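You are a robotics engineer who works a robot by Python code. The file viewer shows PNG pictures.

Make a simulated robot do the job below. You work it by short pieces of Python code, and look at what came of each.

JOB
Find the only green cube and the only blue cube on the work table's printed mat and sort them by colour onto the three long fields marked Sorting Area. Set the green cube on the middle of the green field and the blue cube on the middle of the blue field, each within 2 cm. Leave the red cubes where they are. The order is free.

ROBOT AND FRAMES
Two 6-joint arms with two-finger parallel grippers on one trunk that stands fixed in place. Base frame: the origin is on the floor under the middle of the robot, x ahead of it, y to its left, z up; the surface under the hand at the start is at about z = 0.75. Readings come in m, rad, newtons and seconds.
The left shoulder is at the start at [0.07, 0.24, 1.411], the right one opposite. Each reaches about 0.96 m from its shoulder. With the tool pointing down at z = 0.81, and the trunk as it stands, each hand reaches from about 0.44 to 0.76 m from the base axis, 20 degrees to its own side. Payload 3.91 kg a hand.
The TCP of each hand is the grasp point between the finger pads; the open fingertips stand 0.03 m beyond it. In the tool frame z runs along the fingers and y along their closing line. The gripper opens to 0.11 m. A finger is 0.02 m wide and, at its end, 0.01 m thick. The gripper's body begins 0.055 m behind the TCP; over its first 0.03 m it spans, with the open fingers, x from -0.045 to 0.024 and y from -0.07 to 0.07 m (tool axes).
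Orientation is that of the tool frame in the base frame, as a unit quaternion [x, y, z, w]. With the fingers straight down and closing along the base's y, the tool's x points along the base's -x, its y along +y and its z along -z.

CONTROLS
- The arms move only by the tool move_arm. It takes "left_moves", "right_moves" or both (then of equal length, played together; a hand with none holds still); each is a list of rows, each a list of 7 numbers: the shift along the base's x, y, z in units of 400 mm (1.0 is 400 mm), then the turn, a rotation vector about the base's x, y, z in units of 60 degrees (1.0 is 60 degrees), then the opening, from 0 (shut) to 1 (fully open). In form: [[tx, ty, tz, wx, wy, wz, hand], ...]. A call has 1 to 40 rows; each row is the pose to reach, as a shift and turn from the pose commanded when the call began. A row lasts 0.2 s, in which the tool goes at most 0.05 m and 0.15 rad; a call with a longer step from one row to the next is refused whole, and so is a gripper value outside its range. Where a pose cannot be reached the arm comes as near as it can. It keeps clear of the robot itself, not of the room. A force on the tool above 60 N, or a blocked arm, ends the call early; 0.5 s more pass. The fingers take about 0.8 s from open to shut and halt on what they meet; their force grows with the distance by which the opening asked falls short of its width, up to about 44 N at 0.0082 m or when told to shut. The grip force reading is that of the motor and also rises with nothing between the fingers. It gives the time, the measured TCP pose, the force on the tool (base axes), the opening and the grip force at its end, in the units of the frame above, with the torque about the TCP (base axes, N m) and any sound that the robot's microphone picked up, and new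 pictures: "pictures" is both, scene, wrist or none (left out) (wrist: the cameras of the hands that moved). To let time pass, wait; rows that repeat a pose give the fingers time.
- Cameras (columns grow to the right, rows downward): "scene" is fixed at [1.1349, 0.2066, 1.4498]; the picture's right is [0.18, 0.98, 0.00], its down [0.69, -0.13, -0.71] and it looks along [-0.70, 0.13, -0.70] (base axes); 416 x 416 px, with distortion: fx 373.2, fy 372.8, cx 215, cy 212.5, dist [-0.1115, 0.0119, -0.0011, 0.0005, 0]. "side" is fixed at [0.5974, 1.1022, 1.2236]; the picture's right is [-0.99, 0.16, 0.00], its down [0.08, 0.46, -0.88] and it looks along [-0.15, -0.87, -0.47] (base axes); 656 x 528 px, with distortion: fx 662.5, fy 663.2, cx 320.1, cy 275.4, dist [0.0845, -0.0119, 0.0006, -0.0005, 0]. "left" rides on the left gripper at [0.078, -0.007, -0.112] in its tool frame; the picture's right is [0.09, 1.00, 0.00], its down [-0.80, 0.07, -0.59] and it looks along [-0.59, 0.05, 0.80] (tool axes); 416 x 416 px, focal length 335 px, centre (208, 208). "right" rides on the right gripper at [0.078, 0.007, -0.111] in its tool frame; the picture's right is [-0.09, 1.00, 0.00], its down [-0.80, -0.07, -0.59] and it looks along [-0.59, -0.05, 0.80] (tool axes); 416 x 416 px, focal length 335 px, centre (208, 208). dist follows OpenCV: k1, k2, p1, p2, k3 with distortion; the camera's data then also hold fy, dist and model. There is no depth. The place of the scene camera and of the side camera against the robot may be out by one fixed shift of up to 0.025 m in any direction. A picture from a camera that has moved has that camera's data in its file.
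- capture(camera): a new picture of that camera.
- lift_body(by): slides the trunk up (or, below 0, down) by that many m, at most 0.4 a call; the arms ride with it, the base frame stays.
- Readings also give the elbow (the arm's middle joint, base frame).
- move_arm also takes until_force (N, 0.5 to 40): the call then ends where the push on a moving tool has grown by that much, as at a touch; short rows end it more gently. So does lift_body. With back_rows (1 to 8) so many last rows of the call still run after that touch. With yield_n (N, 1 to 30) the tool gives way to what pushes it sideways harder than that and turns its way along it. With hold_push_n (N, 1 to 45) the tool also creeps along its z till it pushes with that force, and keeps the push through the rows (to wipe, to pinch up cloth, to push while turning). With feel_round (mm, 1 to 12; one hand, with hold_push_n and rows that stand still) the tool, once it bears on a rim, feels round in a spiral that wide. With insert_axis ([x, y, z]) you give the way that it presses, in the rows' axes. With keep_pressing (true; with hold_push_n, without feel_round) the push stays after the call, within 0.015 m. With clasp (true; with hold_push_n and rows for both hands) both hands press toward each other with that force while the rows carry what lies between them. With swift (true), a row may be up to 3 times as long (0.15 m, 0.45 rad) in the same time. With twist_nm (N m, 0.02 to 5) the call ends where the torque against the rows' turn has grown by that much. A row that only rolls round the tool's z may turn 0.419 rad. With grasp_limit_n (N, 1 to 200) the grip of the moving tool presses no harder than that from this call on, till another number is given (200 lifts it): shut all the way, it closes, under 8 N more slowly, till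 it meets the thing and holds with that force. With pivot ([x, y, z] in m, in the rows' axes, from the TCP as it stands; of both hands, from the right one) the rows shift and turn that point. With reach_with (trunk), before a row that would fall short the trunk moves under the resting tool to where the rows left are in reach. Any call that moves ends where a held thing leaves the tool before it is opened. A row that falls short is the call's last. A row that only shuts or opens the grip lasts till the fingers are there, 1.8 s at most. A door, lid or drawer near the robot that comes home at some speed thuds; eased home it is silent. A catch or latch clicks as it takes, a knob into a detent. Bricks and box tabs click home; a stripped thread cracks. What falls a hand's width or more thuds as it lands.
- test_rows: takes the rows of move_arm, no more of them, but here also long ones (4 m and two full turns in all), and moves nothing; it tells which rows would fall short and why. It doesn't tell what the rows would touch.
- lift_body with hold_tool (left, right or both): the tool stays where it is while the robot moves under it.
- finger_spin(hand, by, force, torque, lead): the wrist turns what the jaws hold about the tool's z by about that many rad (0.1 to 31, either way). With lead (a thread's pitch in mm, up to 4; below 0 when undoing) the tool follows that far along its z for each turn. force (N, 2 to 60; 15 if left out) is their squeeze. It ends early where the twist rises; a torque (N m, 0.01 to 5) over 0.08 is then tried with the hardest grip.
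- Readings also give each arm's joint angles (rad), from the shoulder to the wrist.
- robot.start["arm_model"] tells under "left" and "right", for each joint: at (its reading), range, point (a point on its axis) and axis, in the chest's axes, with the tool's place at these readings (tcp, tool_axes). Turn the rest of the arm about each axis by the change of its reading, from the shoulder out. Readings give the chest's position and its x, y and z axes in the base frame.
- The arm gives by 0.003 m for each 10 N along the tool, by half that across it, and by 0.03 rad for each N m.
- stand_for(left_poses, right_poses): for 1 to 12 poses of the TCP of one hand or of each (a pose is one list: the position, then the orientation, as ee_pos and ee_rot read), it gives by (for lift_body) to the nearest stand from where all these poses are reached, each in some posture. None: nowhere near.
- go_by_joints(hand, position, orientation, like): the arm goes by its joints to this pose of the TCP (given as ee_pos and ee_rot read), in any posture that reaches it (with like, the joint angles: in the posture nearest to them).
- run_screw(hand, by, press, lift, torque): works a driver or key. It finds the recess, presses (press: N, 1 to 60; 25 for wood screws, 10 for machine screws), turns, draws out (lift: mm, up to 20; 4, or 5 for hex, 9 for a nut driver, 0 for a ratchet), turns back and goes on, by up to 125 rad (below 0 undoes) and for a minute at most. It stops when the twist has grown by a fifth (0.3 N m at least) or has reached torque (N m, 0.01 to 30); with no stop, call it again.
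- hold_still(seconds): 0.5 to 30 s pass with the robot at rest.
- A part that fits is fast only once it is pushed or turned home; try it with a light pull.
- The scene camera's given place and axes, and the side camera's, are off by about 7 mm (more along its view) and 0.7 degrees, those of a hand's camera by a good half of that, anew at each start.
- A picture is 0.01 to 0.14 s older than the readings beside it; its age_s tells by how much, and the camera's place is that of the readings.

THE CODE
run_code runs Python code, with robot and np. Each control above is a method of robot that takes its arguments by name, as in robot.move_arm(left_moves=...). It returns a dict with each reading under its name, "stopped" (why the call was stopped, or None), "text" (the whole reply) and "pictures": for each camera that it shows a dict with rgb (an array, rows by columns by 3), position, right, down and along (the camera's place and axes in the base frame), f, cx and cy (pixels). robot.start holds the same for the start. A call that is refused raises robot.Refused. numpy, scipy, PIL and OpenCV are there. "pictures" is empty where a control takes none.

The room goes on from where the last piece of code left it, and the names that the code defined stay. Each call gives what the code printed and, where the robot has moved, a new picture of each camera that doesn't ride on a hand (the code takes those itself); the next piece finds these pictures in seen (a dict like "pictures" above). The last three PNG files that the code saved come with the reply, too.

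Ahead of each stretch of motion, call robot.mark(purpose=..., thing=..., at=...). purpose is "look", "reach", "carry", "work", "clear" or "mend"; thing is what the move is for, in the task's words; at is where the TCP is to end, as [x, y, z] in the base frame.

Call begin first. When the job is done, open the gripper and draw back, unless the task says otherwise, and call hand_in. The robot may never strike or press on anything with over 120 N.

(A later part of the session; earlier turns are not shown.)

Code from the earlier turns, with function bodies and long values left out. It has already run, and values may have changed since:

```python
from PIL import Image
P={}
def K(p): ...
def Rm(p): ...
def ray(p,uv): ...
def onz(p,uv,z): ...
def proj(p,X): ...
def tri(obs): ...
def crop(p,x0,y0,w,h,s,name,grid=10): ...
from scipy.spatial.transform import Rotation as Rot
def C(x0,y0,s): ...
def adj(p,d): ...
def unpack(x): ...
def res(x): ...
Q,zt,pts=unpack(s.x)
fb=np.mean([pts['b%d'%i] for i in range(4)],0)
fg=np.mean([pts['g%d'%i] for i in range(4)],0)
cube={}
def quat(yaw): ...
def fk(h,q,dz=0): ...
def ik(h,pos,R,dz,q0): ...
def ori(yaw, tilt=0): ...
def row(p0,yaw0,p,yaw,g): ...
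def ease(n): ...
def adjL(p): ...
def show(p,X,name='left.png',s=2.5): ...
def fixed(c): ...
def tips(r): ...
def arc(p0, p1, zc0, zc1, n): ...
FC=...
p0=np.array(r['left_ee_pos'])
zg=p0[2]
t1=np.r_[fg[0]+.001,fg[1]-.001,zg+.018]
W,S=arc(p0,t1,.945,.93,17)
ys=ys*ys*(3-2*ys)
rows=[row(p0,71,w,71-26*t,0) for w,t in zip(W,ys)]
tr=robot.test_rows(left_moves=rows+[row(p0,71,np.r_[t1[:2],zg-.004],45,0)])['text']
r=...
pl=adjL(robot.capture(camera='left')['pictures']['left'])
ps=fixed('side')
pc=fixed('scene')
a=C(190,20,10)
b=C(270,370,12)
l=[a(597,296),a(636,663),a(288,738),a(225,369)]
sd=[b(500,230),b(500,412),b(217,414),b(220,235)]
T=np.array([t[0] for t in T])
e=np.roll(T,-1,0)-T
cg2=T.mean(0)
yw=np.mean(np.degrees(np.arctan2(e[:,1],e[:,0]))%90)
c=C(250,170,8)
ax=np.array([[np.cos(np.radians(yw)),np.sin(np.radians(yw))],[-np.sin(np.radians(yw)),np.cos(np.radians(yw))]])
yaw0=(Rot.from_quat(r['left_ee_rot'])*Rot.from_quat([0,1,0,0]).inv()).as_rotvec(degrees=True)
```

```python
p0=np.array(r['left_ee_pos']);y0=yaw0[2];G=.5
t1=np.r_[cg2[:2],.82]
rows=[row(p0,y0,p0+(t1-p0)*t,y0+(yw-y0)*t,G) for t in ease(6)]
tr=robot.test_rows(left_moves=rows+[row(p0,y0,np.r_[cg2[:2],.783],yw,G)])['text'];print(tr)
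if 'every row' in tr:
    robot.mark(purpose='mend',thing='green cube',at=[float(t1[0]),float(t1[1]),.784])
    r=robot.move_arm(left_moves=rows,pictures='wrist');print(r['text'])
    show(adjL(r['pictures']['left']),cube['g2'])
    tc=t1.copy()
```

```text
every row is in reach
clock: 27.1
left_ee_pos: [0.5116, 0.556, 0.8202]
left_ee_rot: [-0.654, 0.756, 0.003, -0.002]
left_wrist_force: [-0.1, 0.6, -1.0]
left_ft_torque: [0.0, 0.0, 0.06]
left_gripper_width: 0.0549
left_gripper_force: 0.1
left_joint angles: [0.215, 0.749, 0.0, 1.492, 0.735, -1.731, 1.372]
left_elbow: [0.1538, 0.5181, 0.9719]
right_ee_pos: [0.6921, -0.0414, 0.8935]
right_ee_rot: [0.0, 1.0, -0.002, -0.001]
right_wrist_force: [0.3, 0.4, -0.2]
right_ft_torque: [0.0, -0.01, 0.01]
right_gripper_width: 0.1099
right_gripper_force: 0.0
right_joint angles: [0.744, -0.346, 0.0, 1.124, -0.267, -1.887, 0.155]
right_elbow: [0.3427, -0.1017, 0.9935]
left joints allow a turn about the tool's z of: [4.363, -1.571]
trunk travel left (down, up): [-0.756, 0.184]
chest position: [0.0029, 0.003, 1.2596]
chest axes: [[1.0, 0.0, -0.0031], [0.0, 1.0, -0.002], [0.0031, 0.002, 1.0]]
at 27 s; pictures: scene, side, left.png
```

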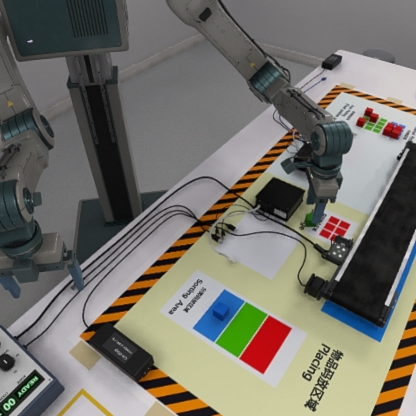

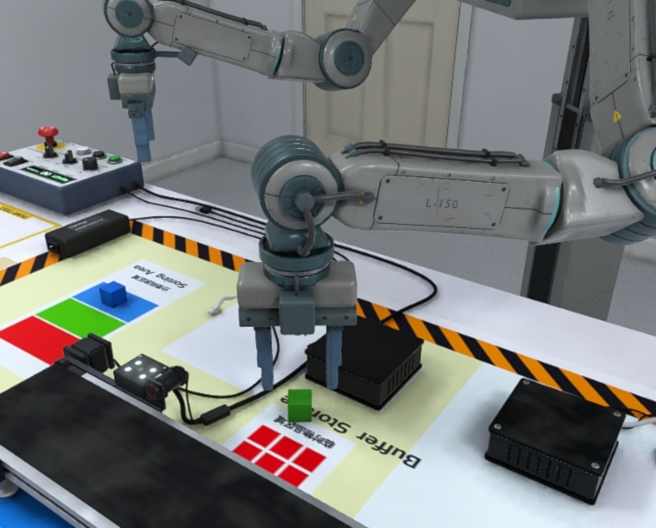

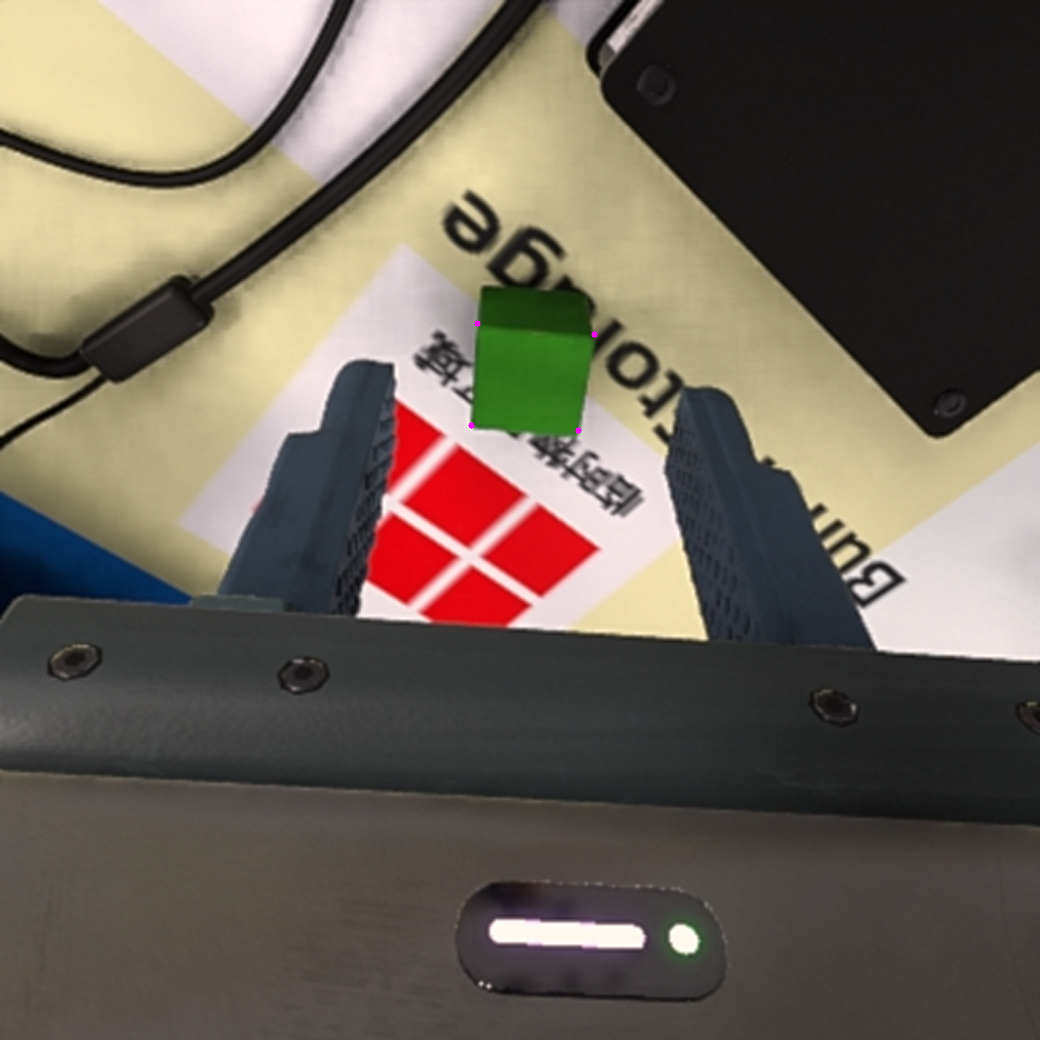

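```python
p0=np.array(r['left_ee_pos']);t1=np.r_[cg2[:2],.784]
rows=[row(p0,yw,p0+(t1-p0)*t,yw,G) for t in ease(4)]+[row(p0,yw,t1,yw,0)]
robot.mark(purpose='mend',thing='green cube',at=t1.tolist())
r=robot.move_arm(left_moves=rows,grasp_limit_n=35,pictures='wrist');print(r['text'])
show(adjL(r['pictures']['left']),cube['g2'])
crop(fixed('side'),250,330,110,110,8,'b.png',10);
```

```text
clock: 29.7
left_ee_pos: [0.5133, 0.5527, 0.7845]
left_ee_rot: [-0.654, 0.757, 0.002, -0.001]
left_wrist_force: [-1.1, 0.4, 0.4]
left_ft_torque: [0.01, -0.01, 0.01]
left_gripper_width: 0.0237
left_gripper_force: 33.0
left_joint angles: [0.204, 0.702, 0.0, 1.426, 0.684, -1.667, 1.333]
left_elbow: [0.1543, 0.5029, 0.9584]
right_ee_pos: [0.6921, -0.0415, 0.8936]
right_ee_rot: [0.0, 1.0, -0.001, -0.001]
right_wrist_force: [-0.5, 0.9, 0.6]
right_ft_torque: [-0.01, 0.0, 0.02]
right_gripper_width: 0.1099
right_gripper_force: 0.1
right_joint angles: [0.744, -0.346, 0.0, 1.124, -0.267, -1.887, 0.155]
right_elbow: [0.3427, -0.1017, 0.9935]
left joints allow a turn about the tool's z of: [4.189, -1.571]
trunk travel left (down, up): [-0.756, 0.184]
chest position: [0.0028, 0.0028, 1.2596]
chest axes: [[1.0, 0.0, -0.0031], [0.0, 1.0, -0.0018], [0.0031, 0.0018, 1.0]]
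at 30 s; pictures: scene, side, left.png, b.png
```

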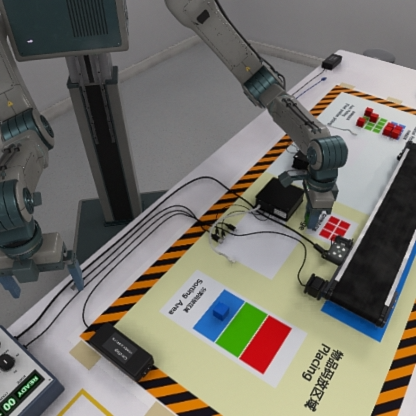

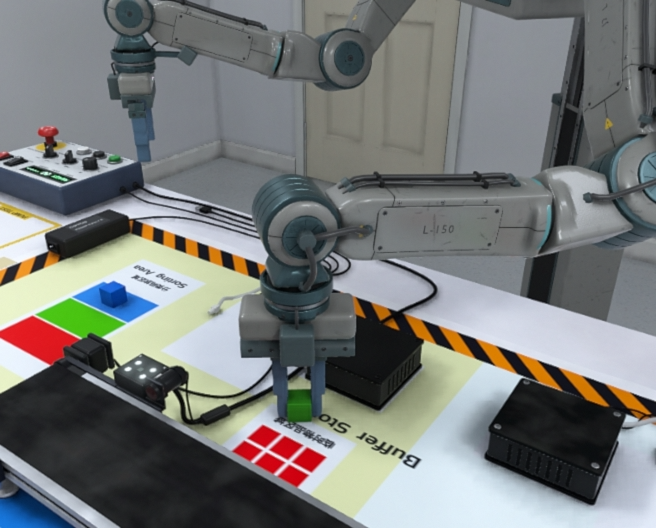

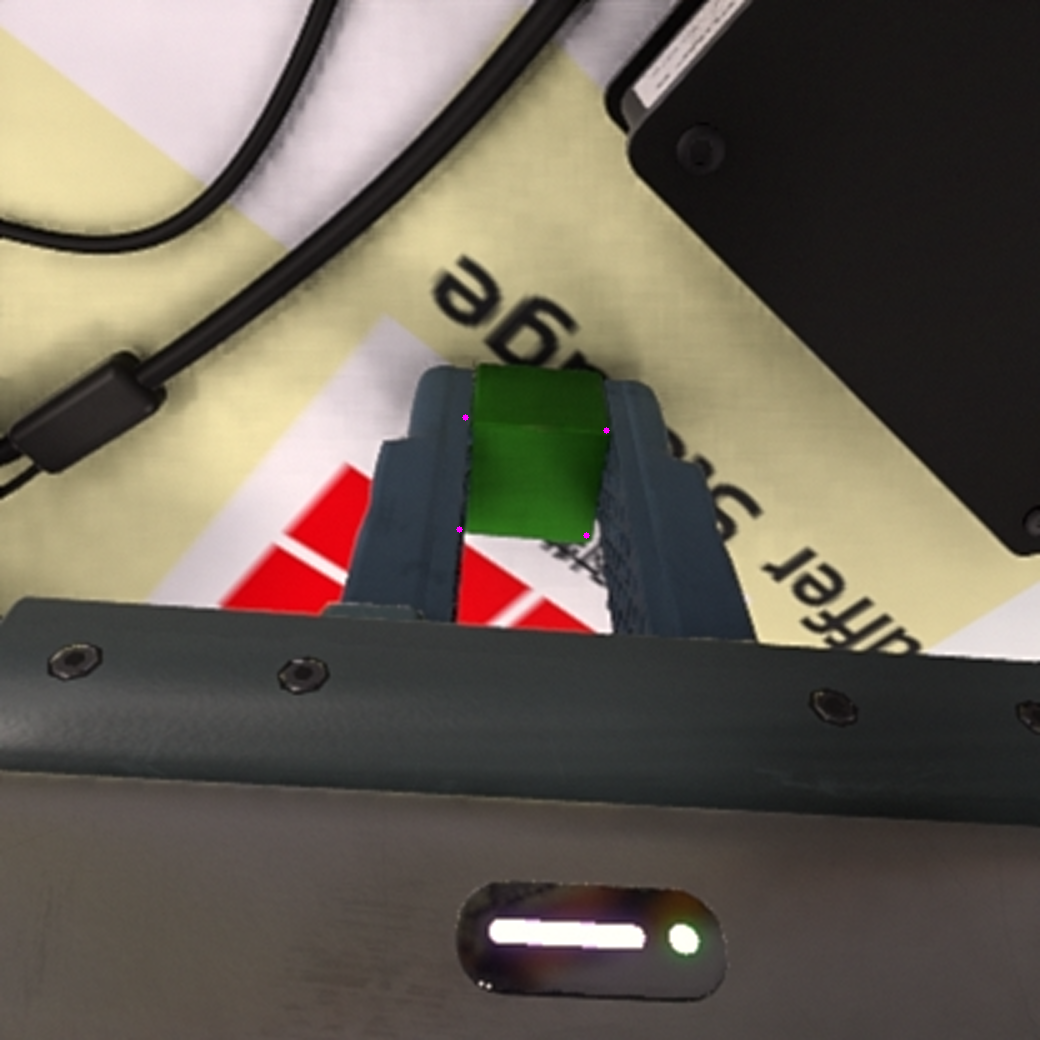

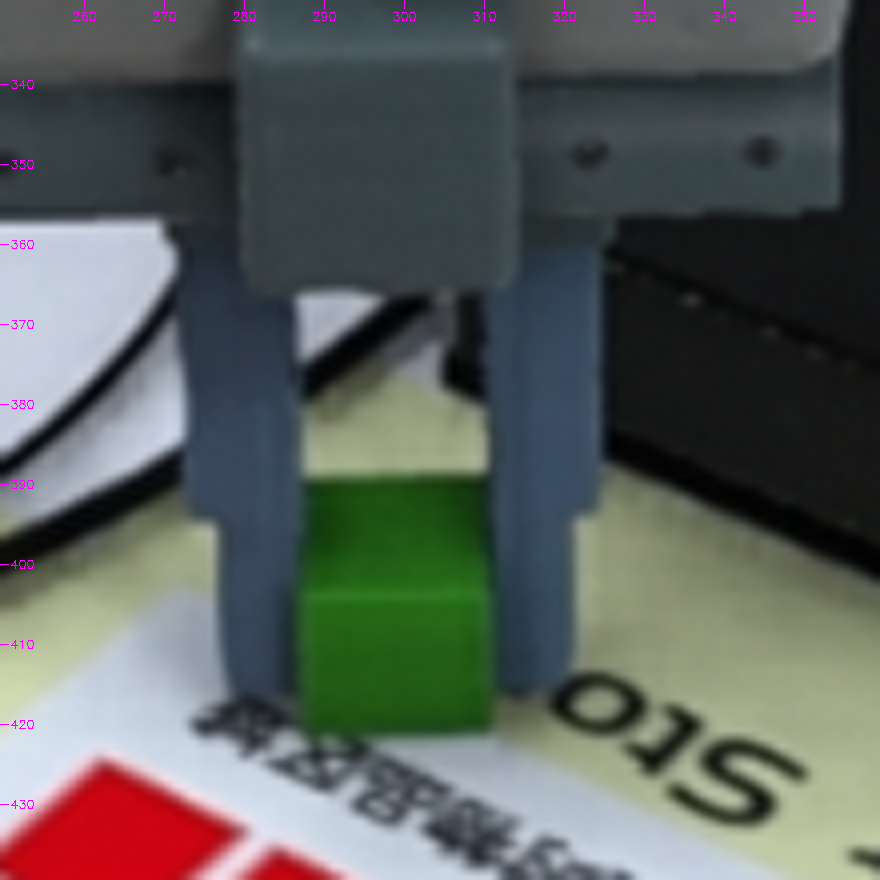

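```python
p0=np.array(r['left_ee_pos']);zg=p0[2]
t1=np.r_[fg[0]+.0005,fg[1]-.002,zg+.016]
W,S=arc(p0,t1,.88,.87,16);print(W[:,2],np.linalg.norm(np.diff(W,axis=0),axis=1).max())
ys=np.clip((S-.05)/.85,0,1);ys=ys*ys*(3-2*ys)
rows=[row(p0,yw,w,yw+(45-yw)*t,0) for w,t in zip(W,ys)]
tr=robot.test_rows(left_moves=rows+[row(p0,yw,np.r_[t1[:2],zg-.004],45,0)])['text'];print(tr)
if 'every row' in tr:
    robot.mark(purpose='carry',thing='green cube',at=[float(t1[0]),float(t1[1]),float(zg)])
    r=robot.move_arm(left_moves=rows,pictures='wrist');print(r['text'])
    show(adjL(r['pictures']['left']),FC)
```

```text
[0.7915 0.807  0.8249 0.8373 0.8453 0.8504 0.8533 0.8544 0.8538 0.8515 0.8473 0.8407 0.8301 0.8174 0.8056 0.8005] 0.03016731717752427
every row is in reach
clock: 33.4
left_ee_pos: [0.7692, 0.3191, 0.8006]
left_ee_rot: [-0.382, 0.924, 0.001, -0.002]
left_wrist_force: [0.4, -0.1, 0.8]
left_ft_torque: [0.01, 0.0, -0.01]
left_gripper_width: 0.0236
left_gripper_force: 33.5
left_joint angles: [0.93, 0.108, 0.0, 0.583, 0.063, -1.513, 0.695]
left_elbow: [0.4091, 0.284, 1.0324]
right_ee_pos: [0.692, -0.0415, 0.8936]
right_ee_rot: [0.0, 1.0, -0.001, -0.001]
right_wrist_force: [0.3, 0.8, -0.9]
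right_ft_torque: [0.01, 0.03, 0.01]
right_gripper_width: 0.1099
right_gripper_force: 0.1
right_joint angles: [0.742, -0.349, 0.0, 1.129, -0.271, -1.888, 0.154]
right_elbow: [0.347, -0.101, 0.9887]
left joints allow a turn about the tool's z of: [3.665, -2.269]
trunk travel left (down, up): [-0.756, 0.184]
chest position: [0.0047, 0.0017, 1.2612]
chest axes: [[1.0, -0.0001, -0.004], [0.0001, 1.0, -0.001], [0.004, 0.001, 1.0]]
at 33 s; pictures: scene, side, left.png
```

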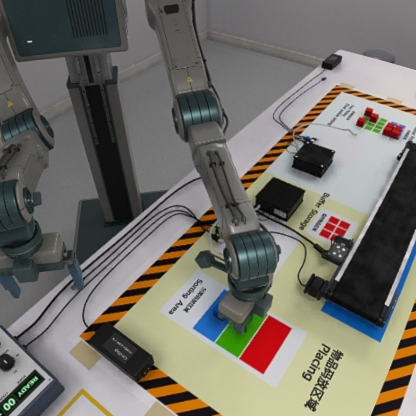

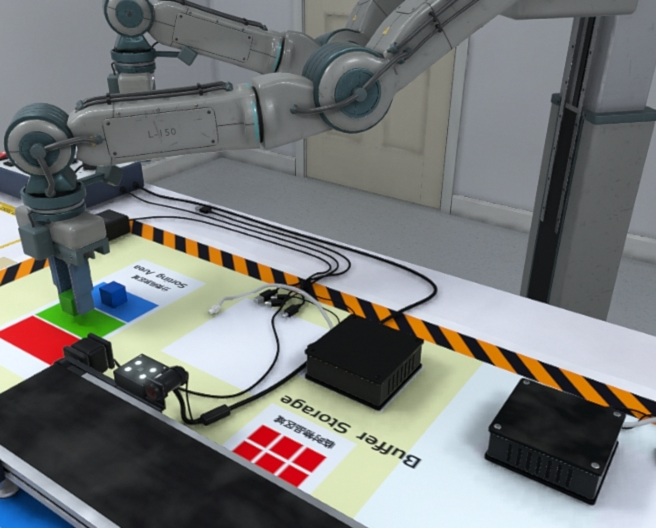

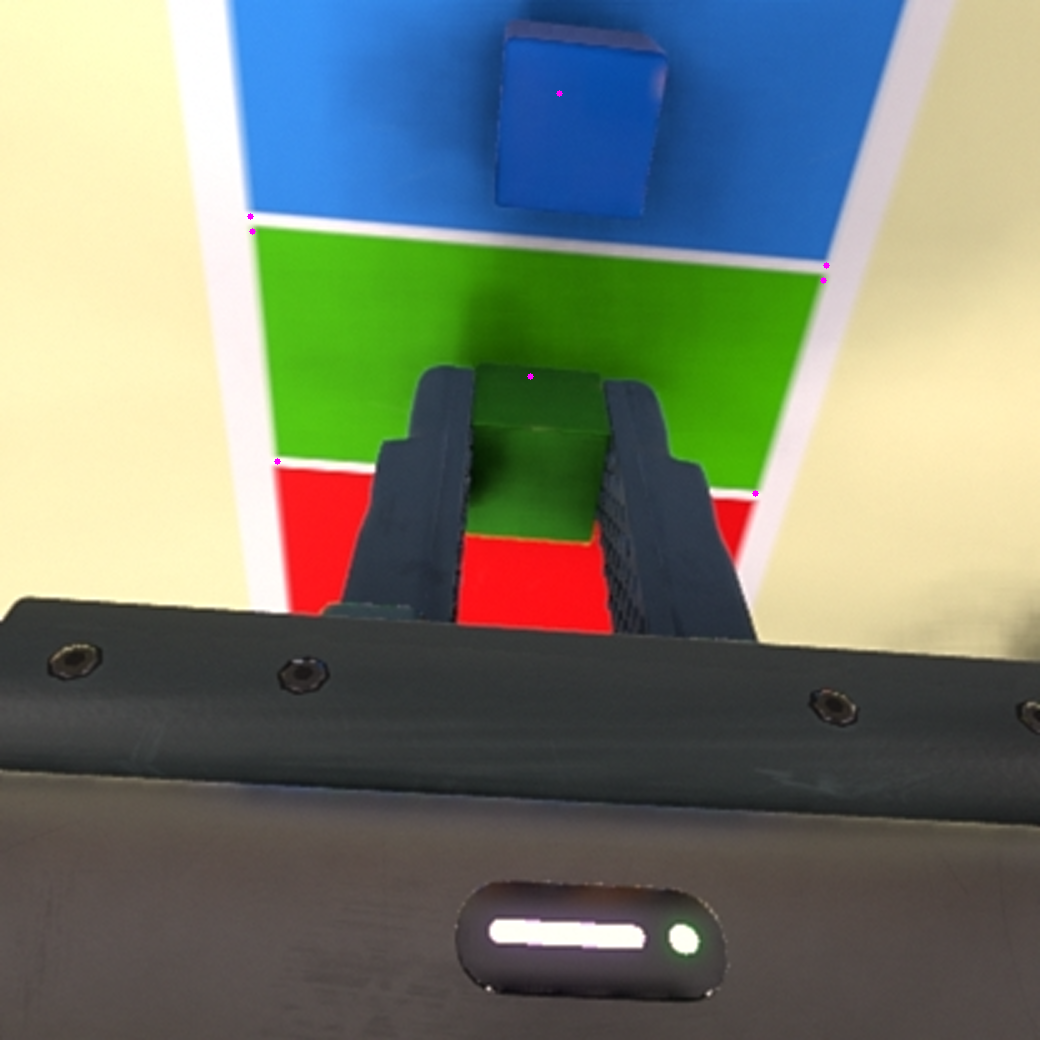

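```python
p0=np.array(r['left_ee_pos'])
rows=[row(p0,45,p0+[0,-.001,-d],45,0) for d in(.005,.01,.014,.017,.019,.021)]
robot.mark(purpose='carry',thing='green cube',at=[float(p0[0]),float(p0[1]-.001),float(zg)])
r=robot.move_arm(left_moves=rows,until_force=3,pictures='wrist');print(r['text'])
show(adjL(r['pictures']['left']),FC)
```

```text
clock: 35.1
left_ee_pos: [0.7695, 0.3177, 0.7843]
left_ee_rot: [-0.382, 0.924, 0.001, 0.0]
left_wrist_force: [0.8, -0.5, 0.6]
left_ft_torque: [-0.01, -0.04, -0.02]
left_gripper_width: 0.0236
left_gripper_force: 33.0
left_joint angles: [0.946, 0.103, 0.0, 0.51, 0.059, -1.456, 0.691]
left_elbow: [0.4115, 0.2802, 1.0405]
right_ee_pos: [0.6921, -0.0416, 0.8935]
right_ee_rot: [0.0, 1.0, -0.001, -0.001]
right_wrist_force: [-0.8, -0.7, 0.3]
right_ft_torque: [0.02, 0.01, 0.0]
right_gripper_width: 0.1099
right_gripper_force: 0.0
right_joint angles: [0.742, -0.347, 0.0, 1.127, -0.271, -1.888, 0.155]
right_elbow: [0.347, -0.101, 0.9887]
left joints allow a turn about the tool's z of: [3.665, -2.269]
trunk travel left (down, up): [-0.756, 0.184]
chest position: [0.0048, 0.0015, 1.2612]
chest axes: [[1.0, 0.0, -0.004], [0.0, 1.0, -0.0009], [0.004, 0.0009, 1.0]]
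stopped in row 6 (left hand): the force on the tool changed by as much as was asked; the commanded pose now lies on the row's line, as far along as the tool got
at 35 s; pictures: scene, side, left.png
```

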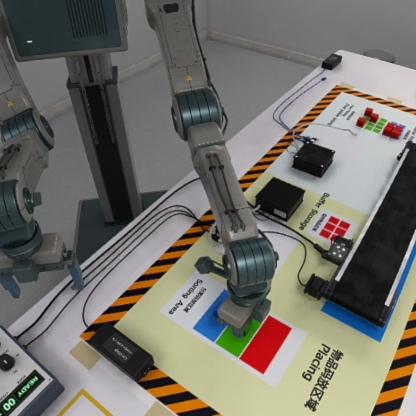

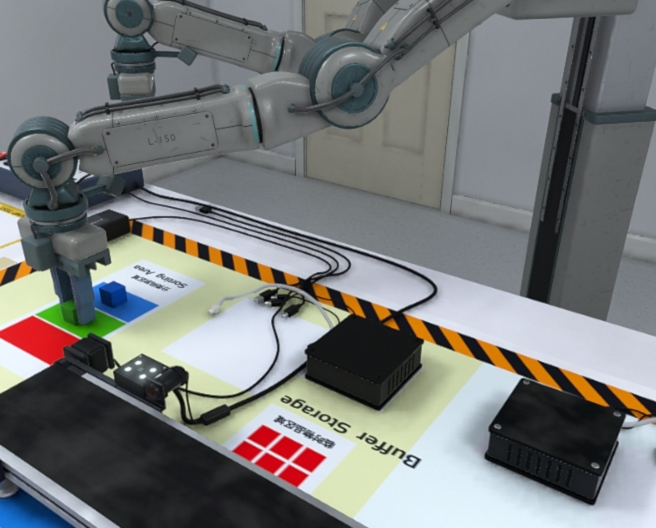

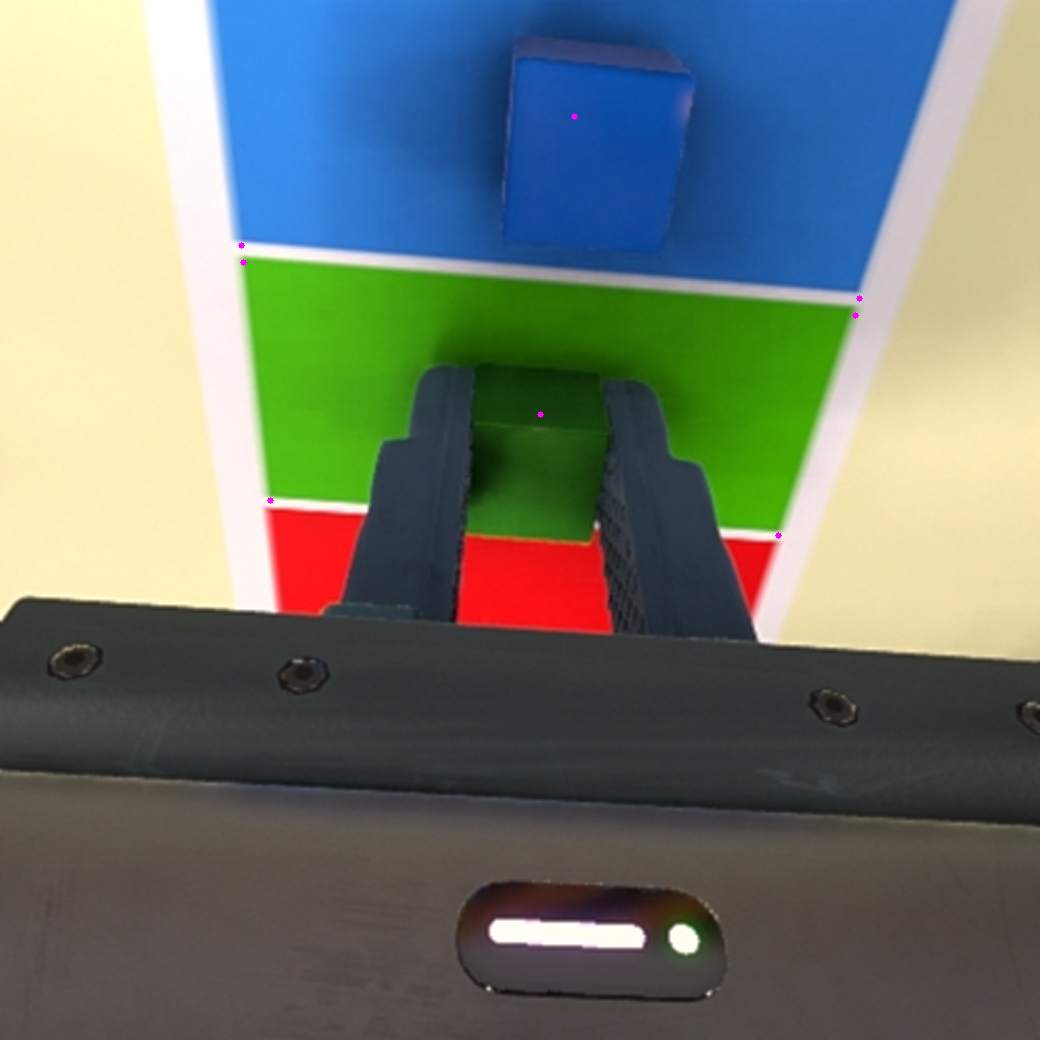

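```python
p0=np.array(r['left_ee_pos'])
D=[[0,0,.01],[0,0,.035],[-.008,.005,.068],[-.028,.018,.097],[-.055,.036,.114],[-.075,.05,.121],[-.082,.055,.123]]
gs_=[.6,.8,1,1,1,1,1]
rows=[row(p0,45,p0,45,.55)]+[row(p0,45,p0+d,45,g) for d,g in zip(D,gs_)]
tr=robot.test_rows(left_moves=rows)['text'];print(tr)
if 'every row' in tr:
    robot.mark(purpose='clear',thing='green cube',at=(p0+D[-1]).tolist())
    r=robot.move_arm(left_moves=rows,pictures='wrist');print(r['text'])
    ps=fixed('side');pc=fixed('scene')
    crop(ps,0,260,180,110,6,'a.png',20);crop(pc,175,275,130,110,8,'b.png',20)
    Image.fromarray(np.hstack([P['scene']['rgb'],pc['rgb']])).resize((1664,832),Image.LANCZOS).save('c.png')
```

```text
every row is in reach
clock: 37.7
left_ee_pos: [0.6857, 0.371, 0.9083]
left_ee_rot: [-0.381, 0.924, 0.001, -0.003]
left_wrist_force: [-0.7, -0.1, 0.2]
left_ft_torque: [0.01, -0.01, 0.01]
left_gripper_width: 0.1102
left_gripper_force: 0.0
left_joint angles: [0.719, 0.243, 0.0, 1.257, 0.197, -1.984, 0.7]
left_elbow: [0.3463, 0.3386, 0.9775]
right_ee_pos: [0.6923, -0.0415, 0.8935]
right_ee_rot: [0.0, 1.0, -0.001, -0.001]
right_wrist_force: [-0.1, 0.3, 0.7]
right_ft_torque: [0.0, 0.02, -0.02]
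right_gripper_width: 0.1099
right_gripper_force: 0.1
right_joint angles: [0.744, -0.347, 0.0, 1.127, -0.269, -1.888, 0.155]
right_elbow: [0.3456, -0.0998, 0.9912]
left joints allow a turn about the tool's z of: [3.665, -2.269]
trunk travel left (down, up): [-0.756, 0.184]
chest position: [0.0046, 0.0018, 1.2612]
chest axes: [[1.0, 0.0, -0.0039], [0.0, 1.0, -0.0011], [0.0039, 0.0011, 1.0]]
at 38 s; pictures: scene, side, a.png, b.png, c.png
```

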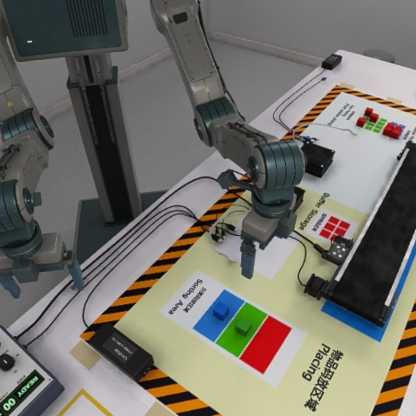

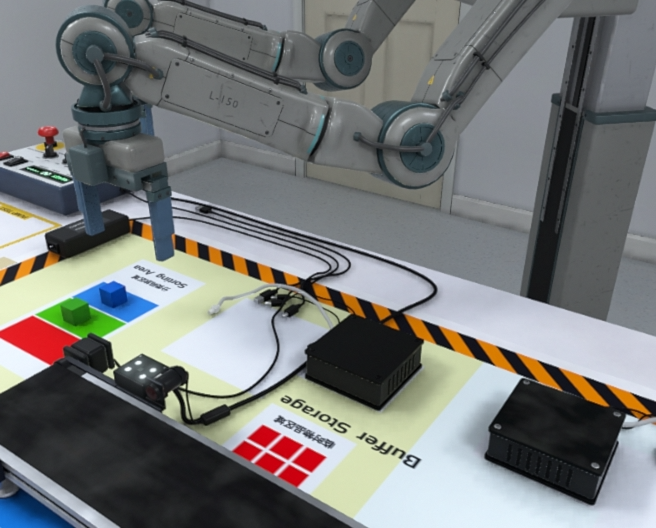

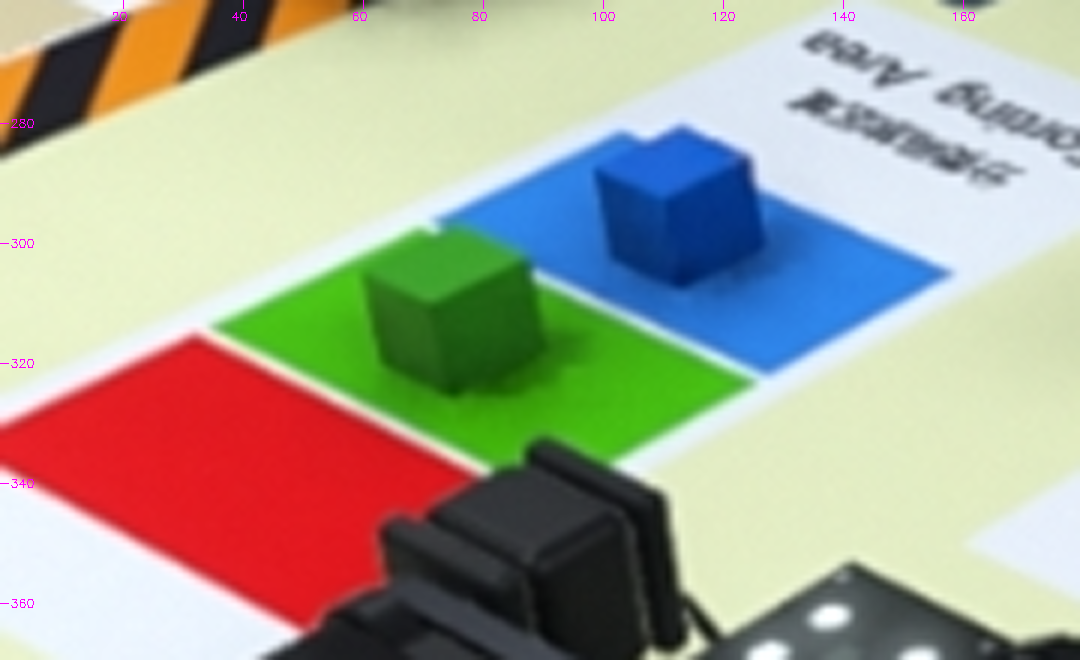

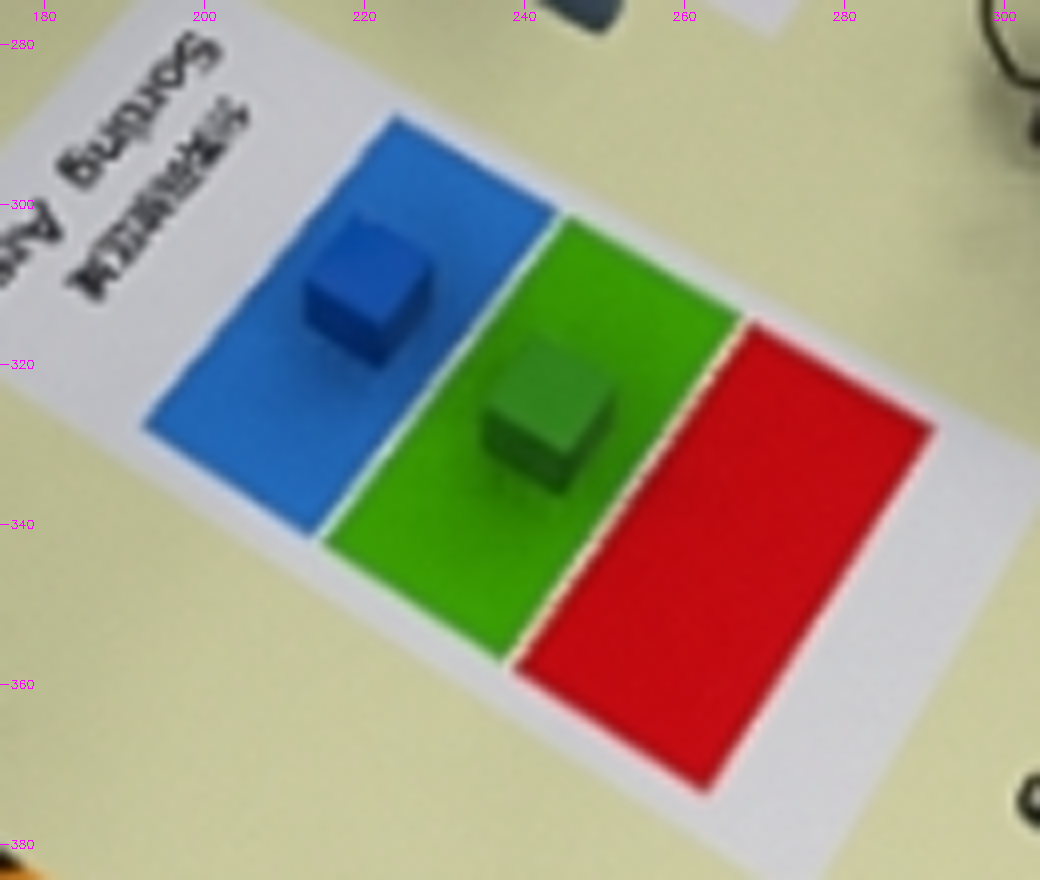

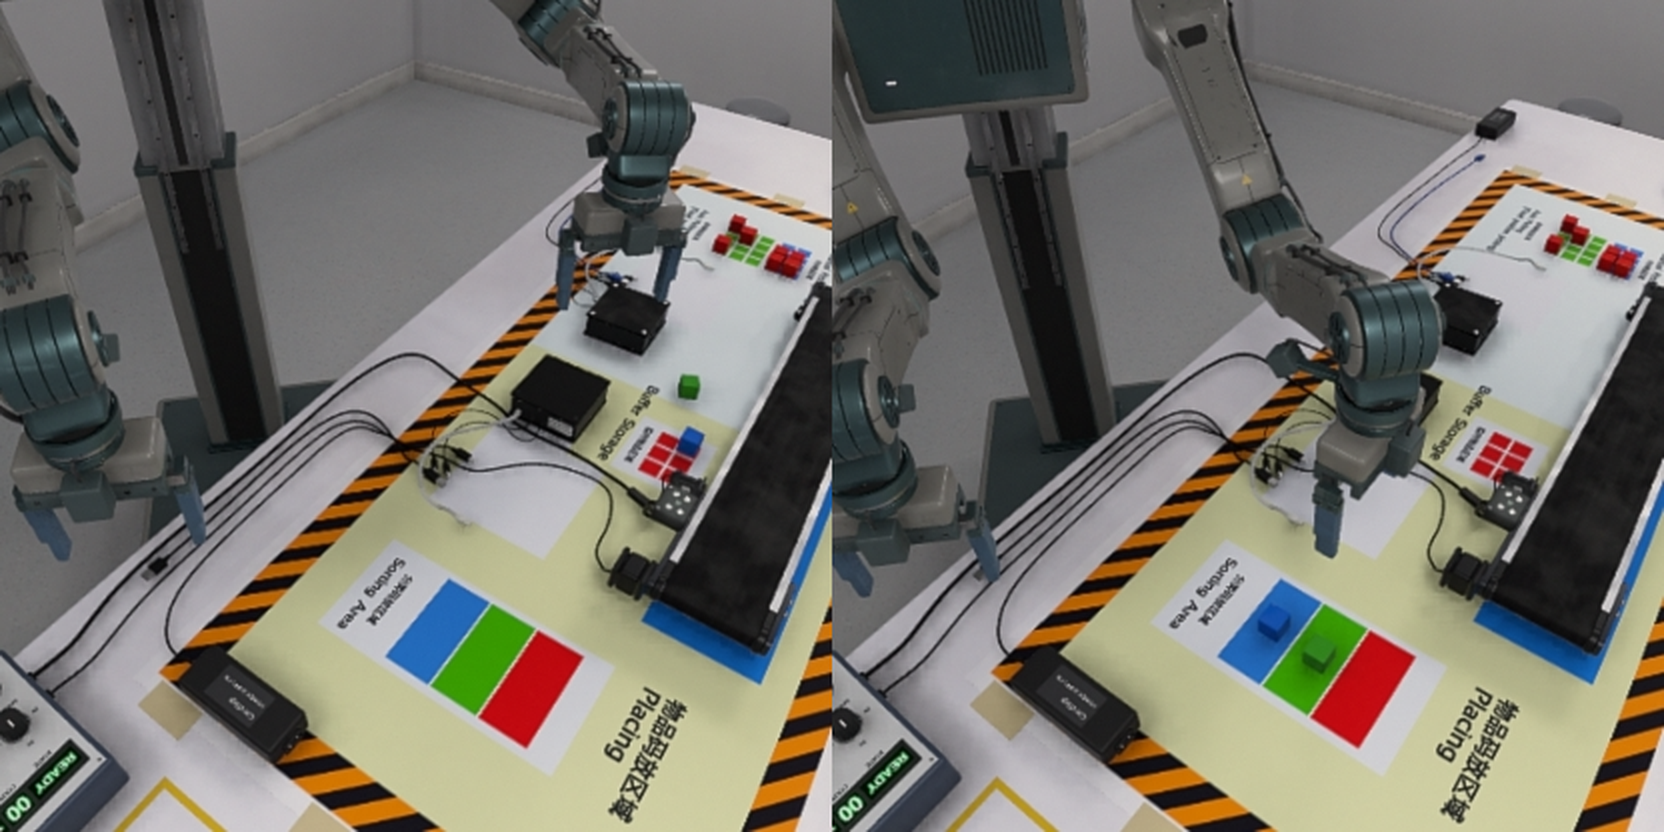

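```python
a=C(0,260,6);b=C(175,275,8)
for nm,u,v,f in(('blue',a(673,162),b(369,265),fb),('green',a(446,265),b(548,394),fg)):
    X,e=tri([(ps,u),(pc,v)]);print(nm,X,e,'off mm',1000*np.linalg.norm((X-f)[:2]))
```

```text
blue [0.7292 0.2827 0.7754] [array([ 0.2, -0.2]), array([0.1, 0.1])] off mm 3.0707833292246827
green [0.772  0.3197 0.7745] [array([ 0.1, -0.1]), array([0. , 0.1])] off mm 3.3546230871678206
at 38 s; pictures: none, as the robot has not moved
```

Request:
hand_in()

```text
Handed in.
```

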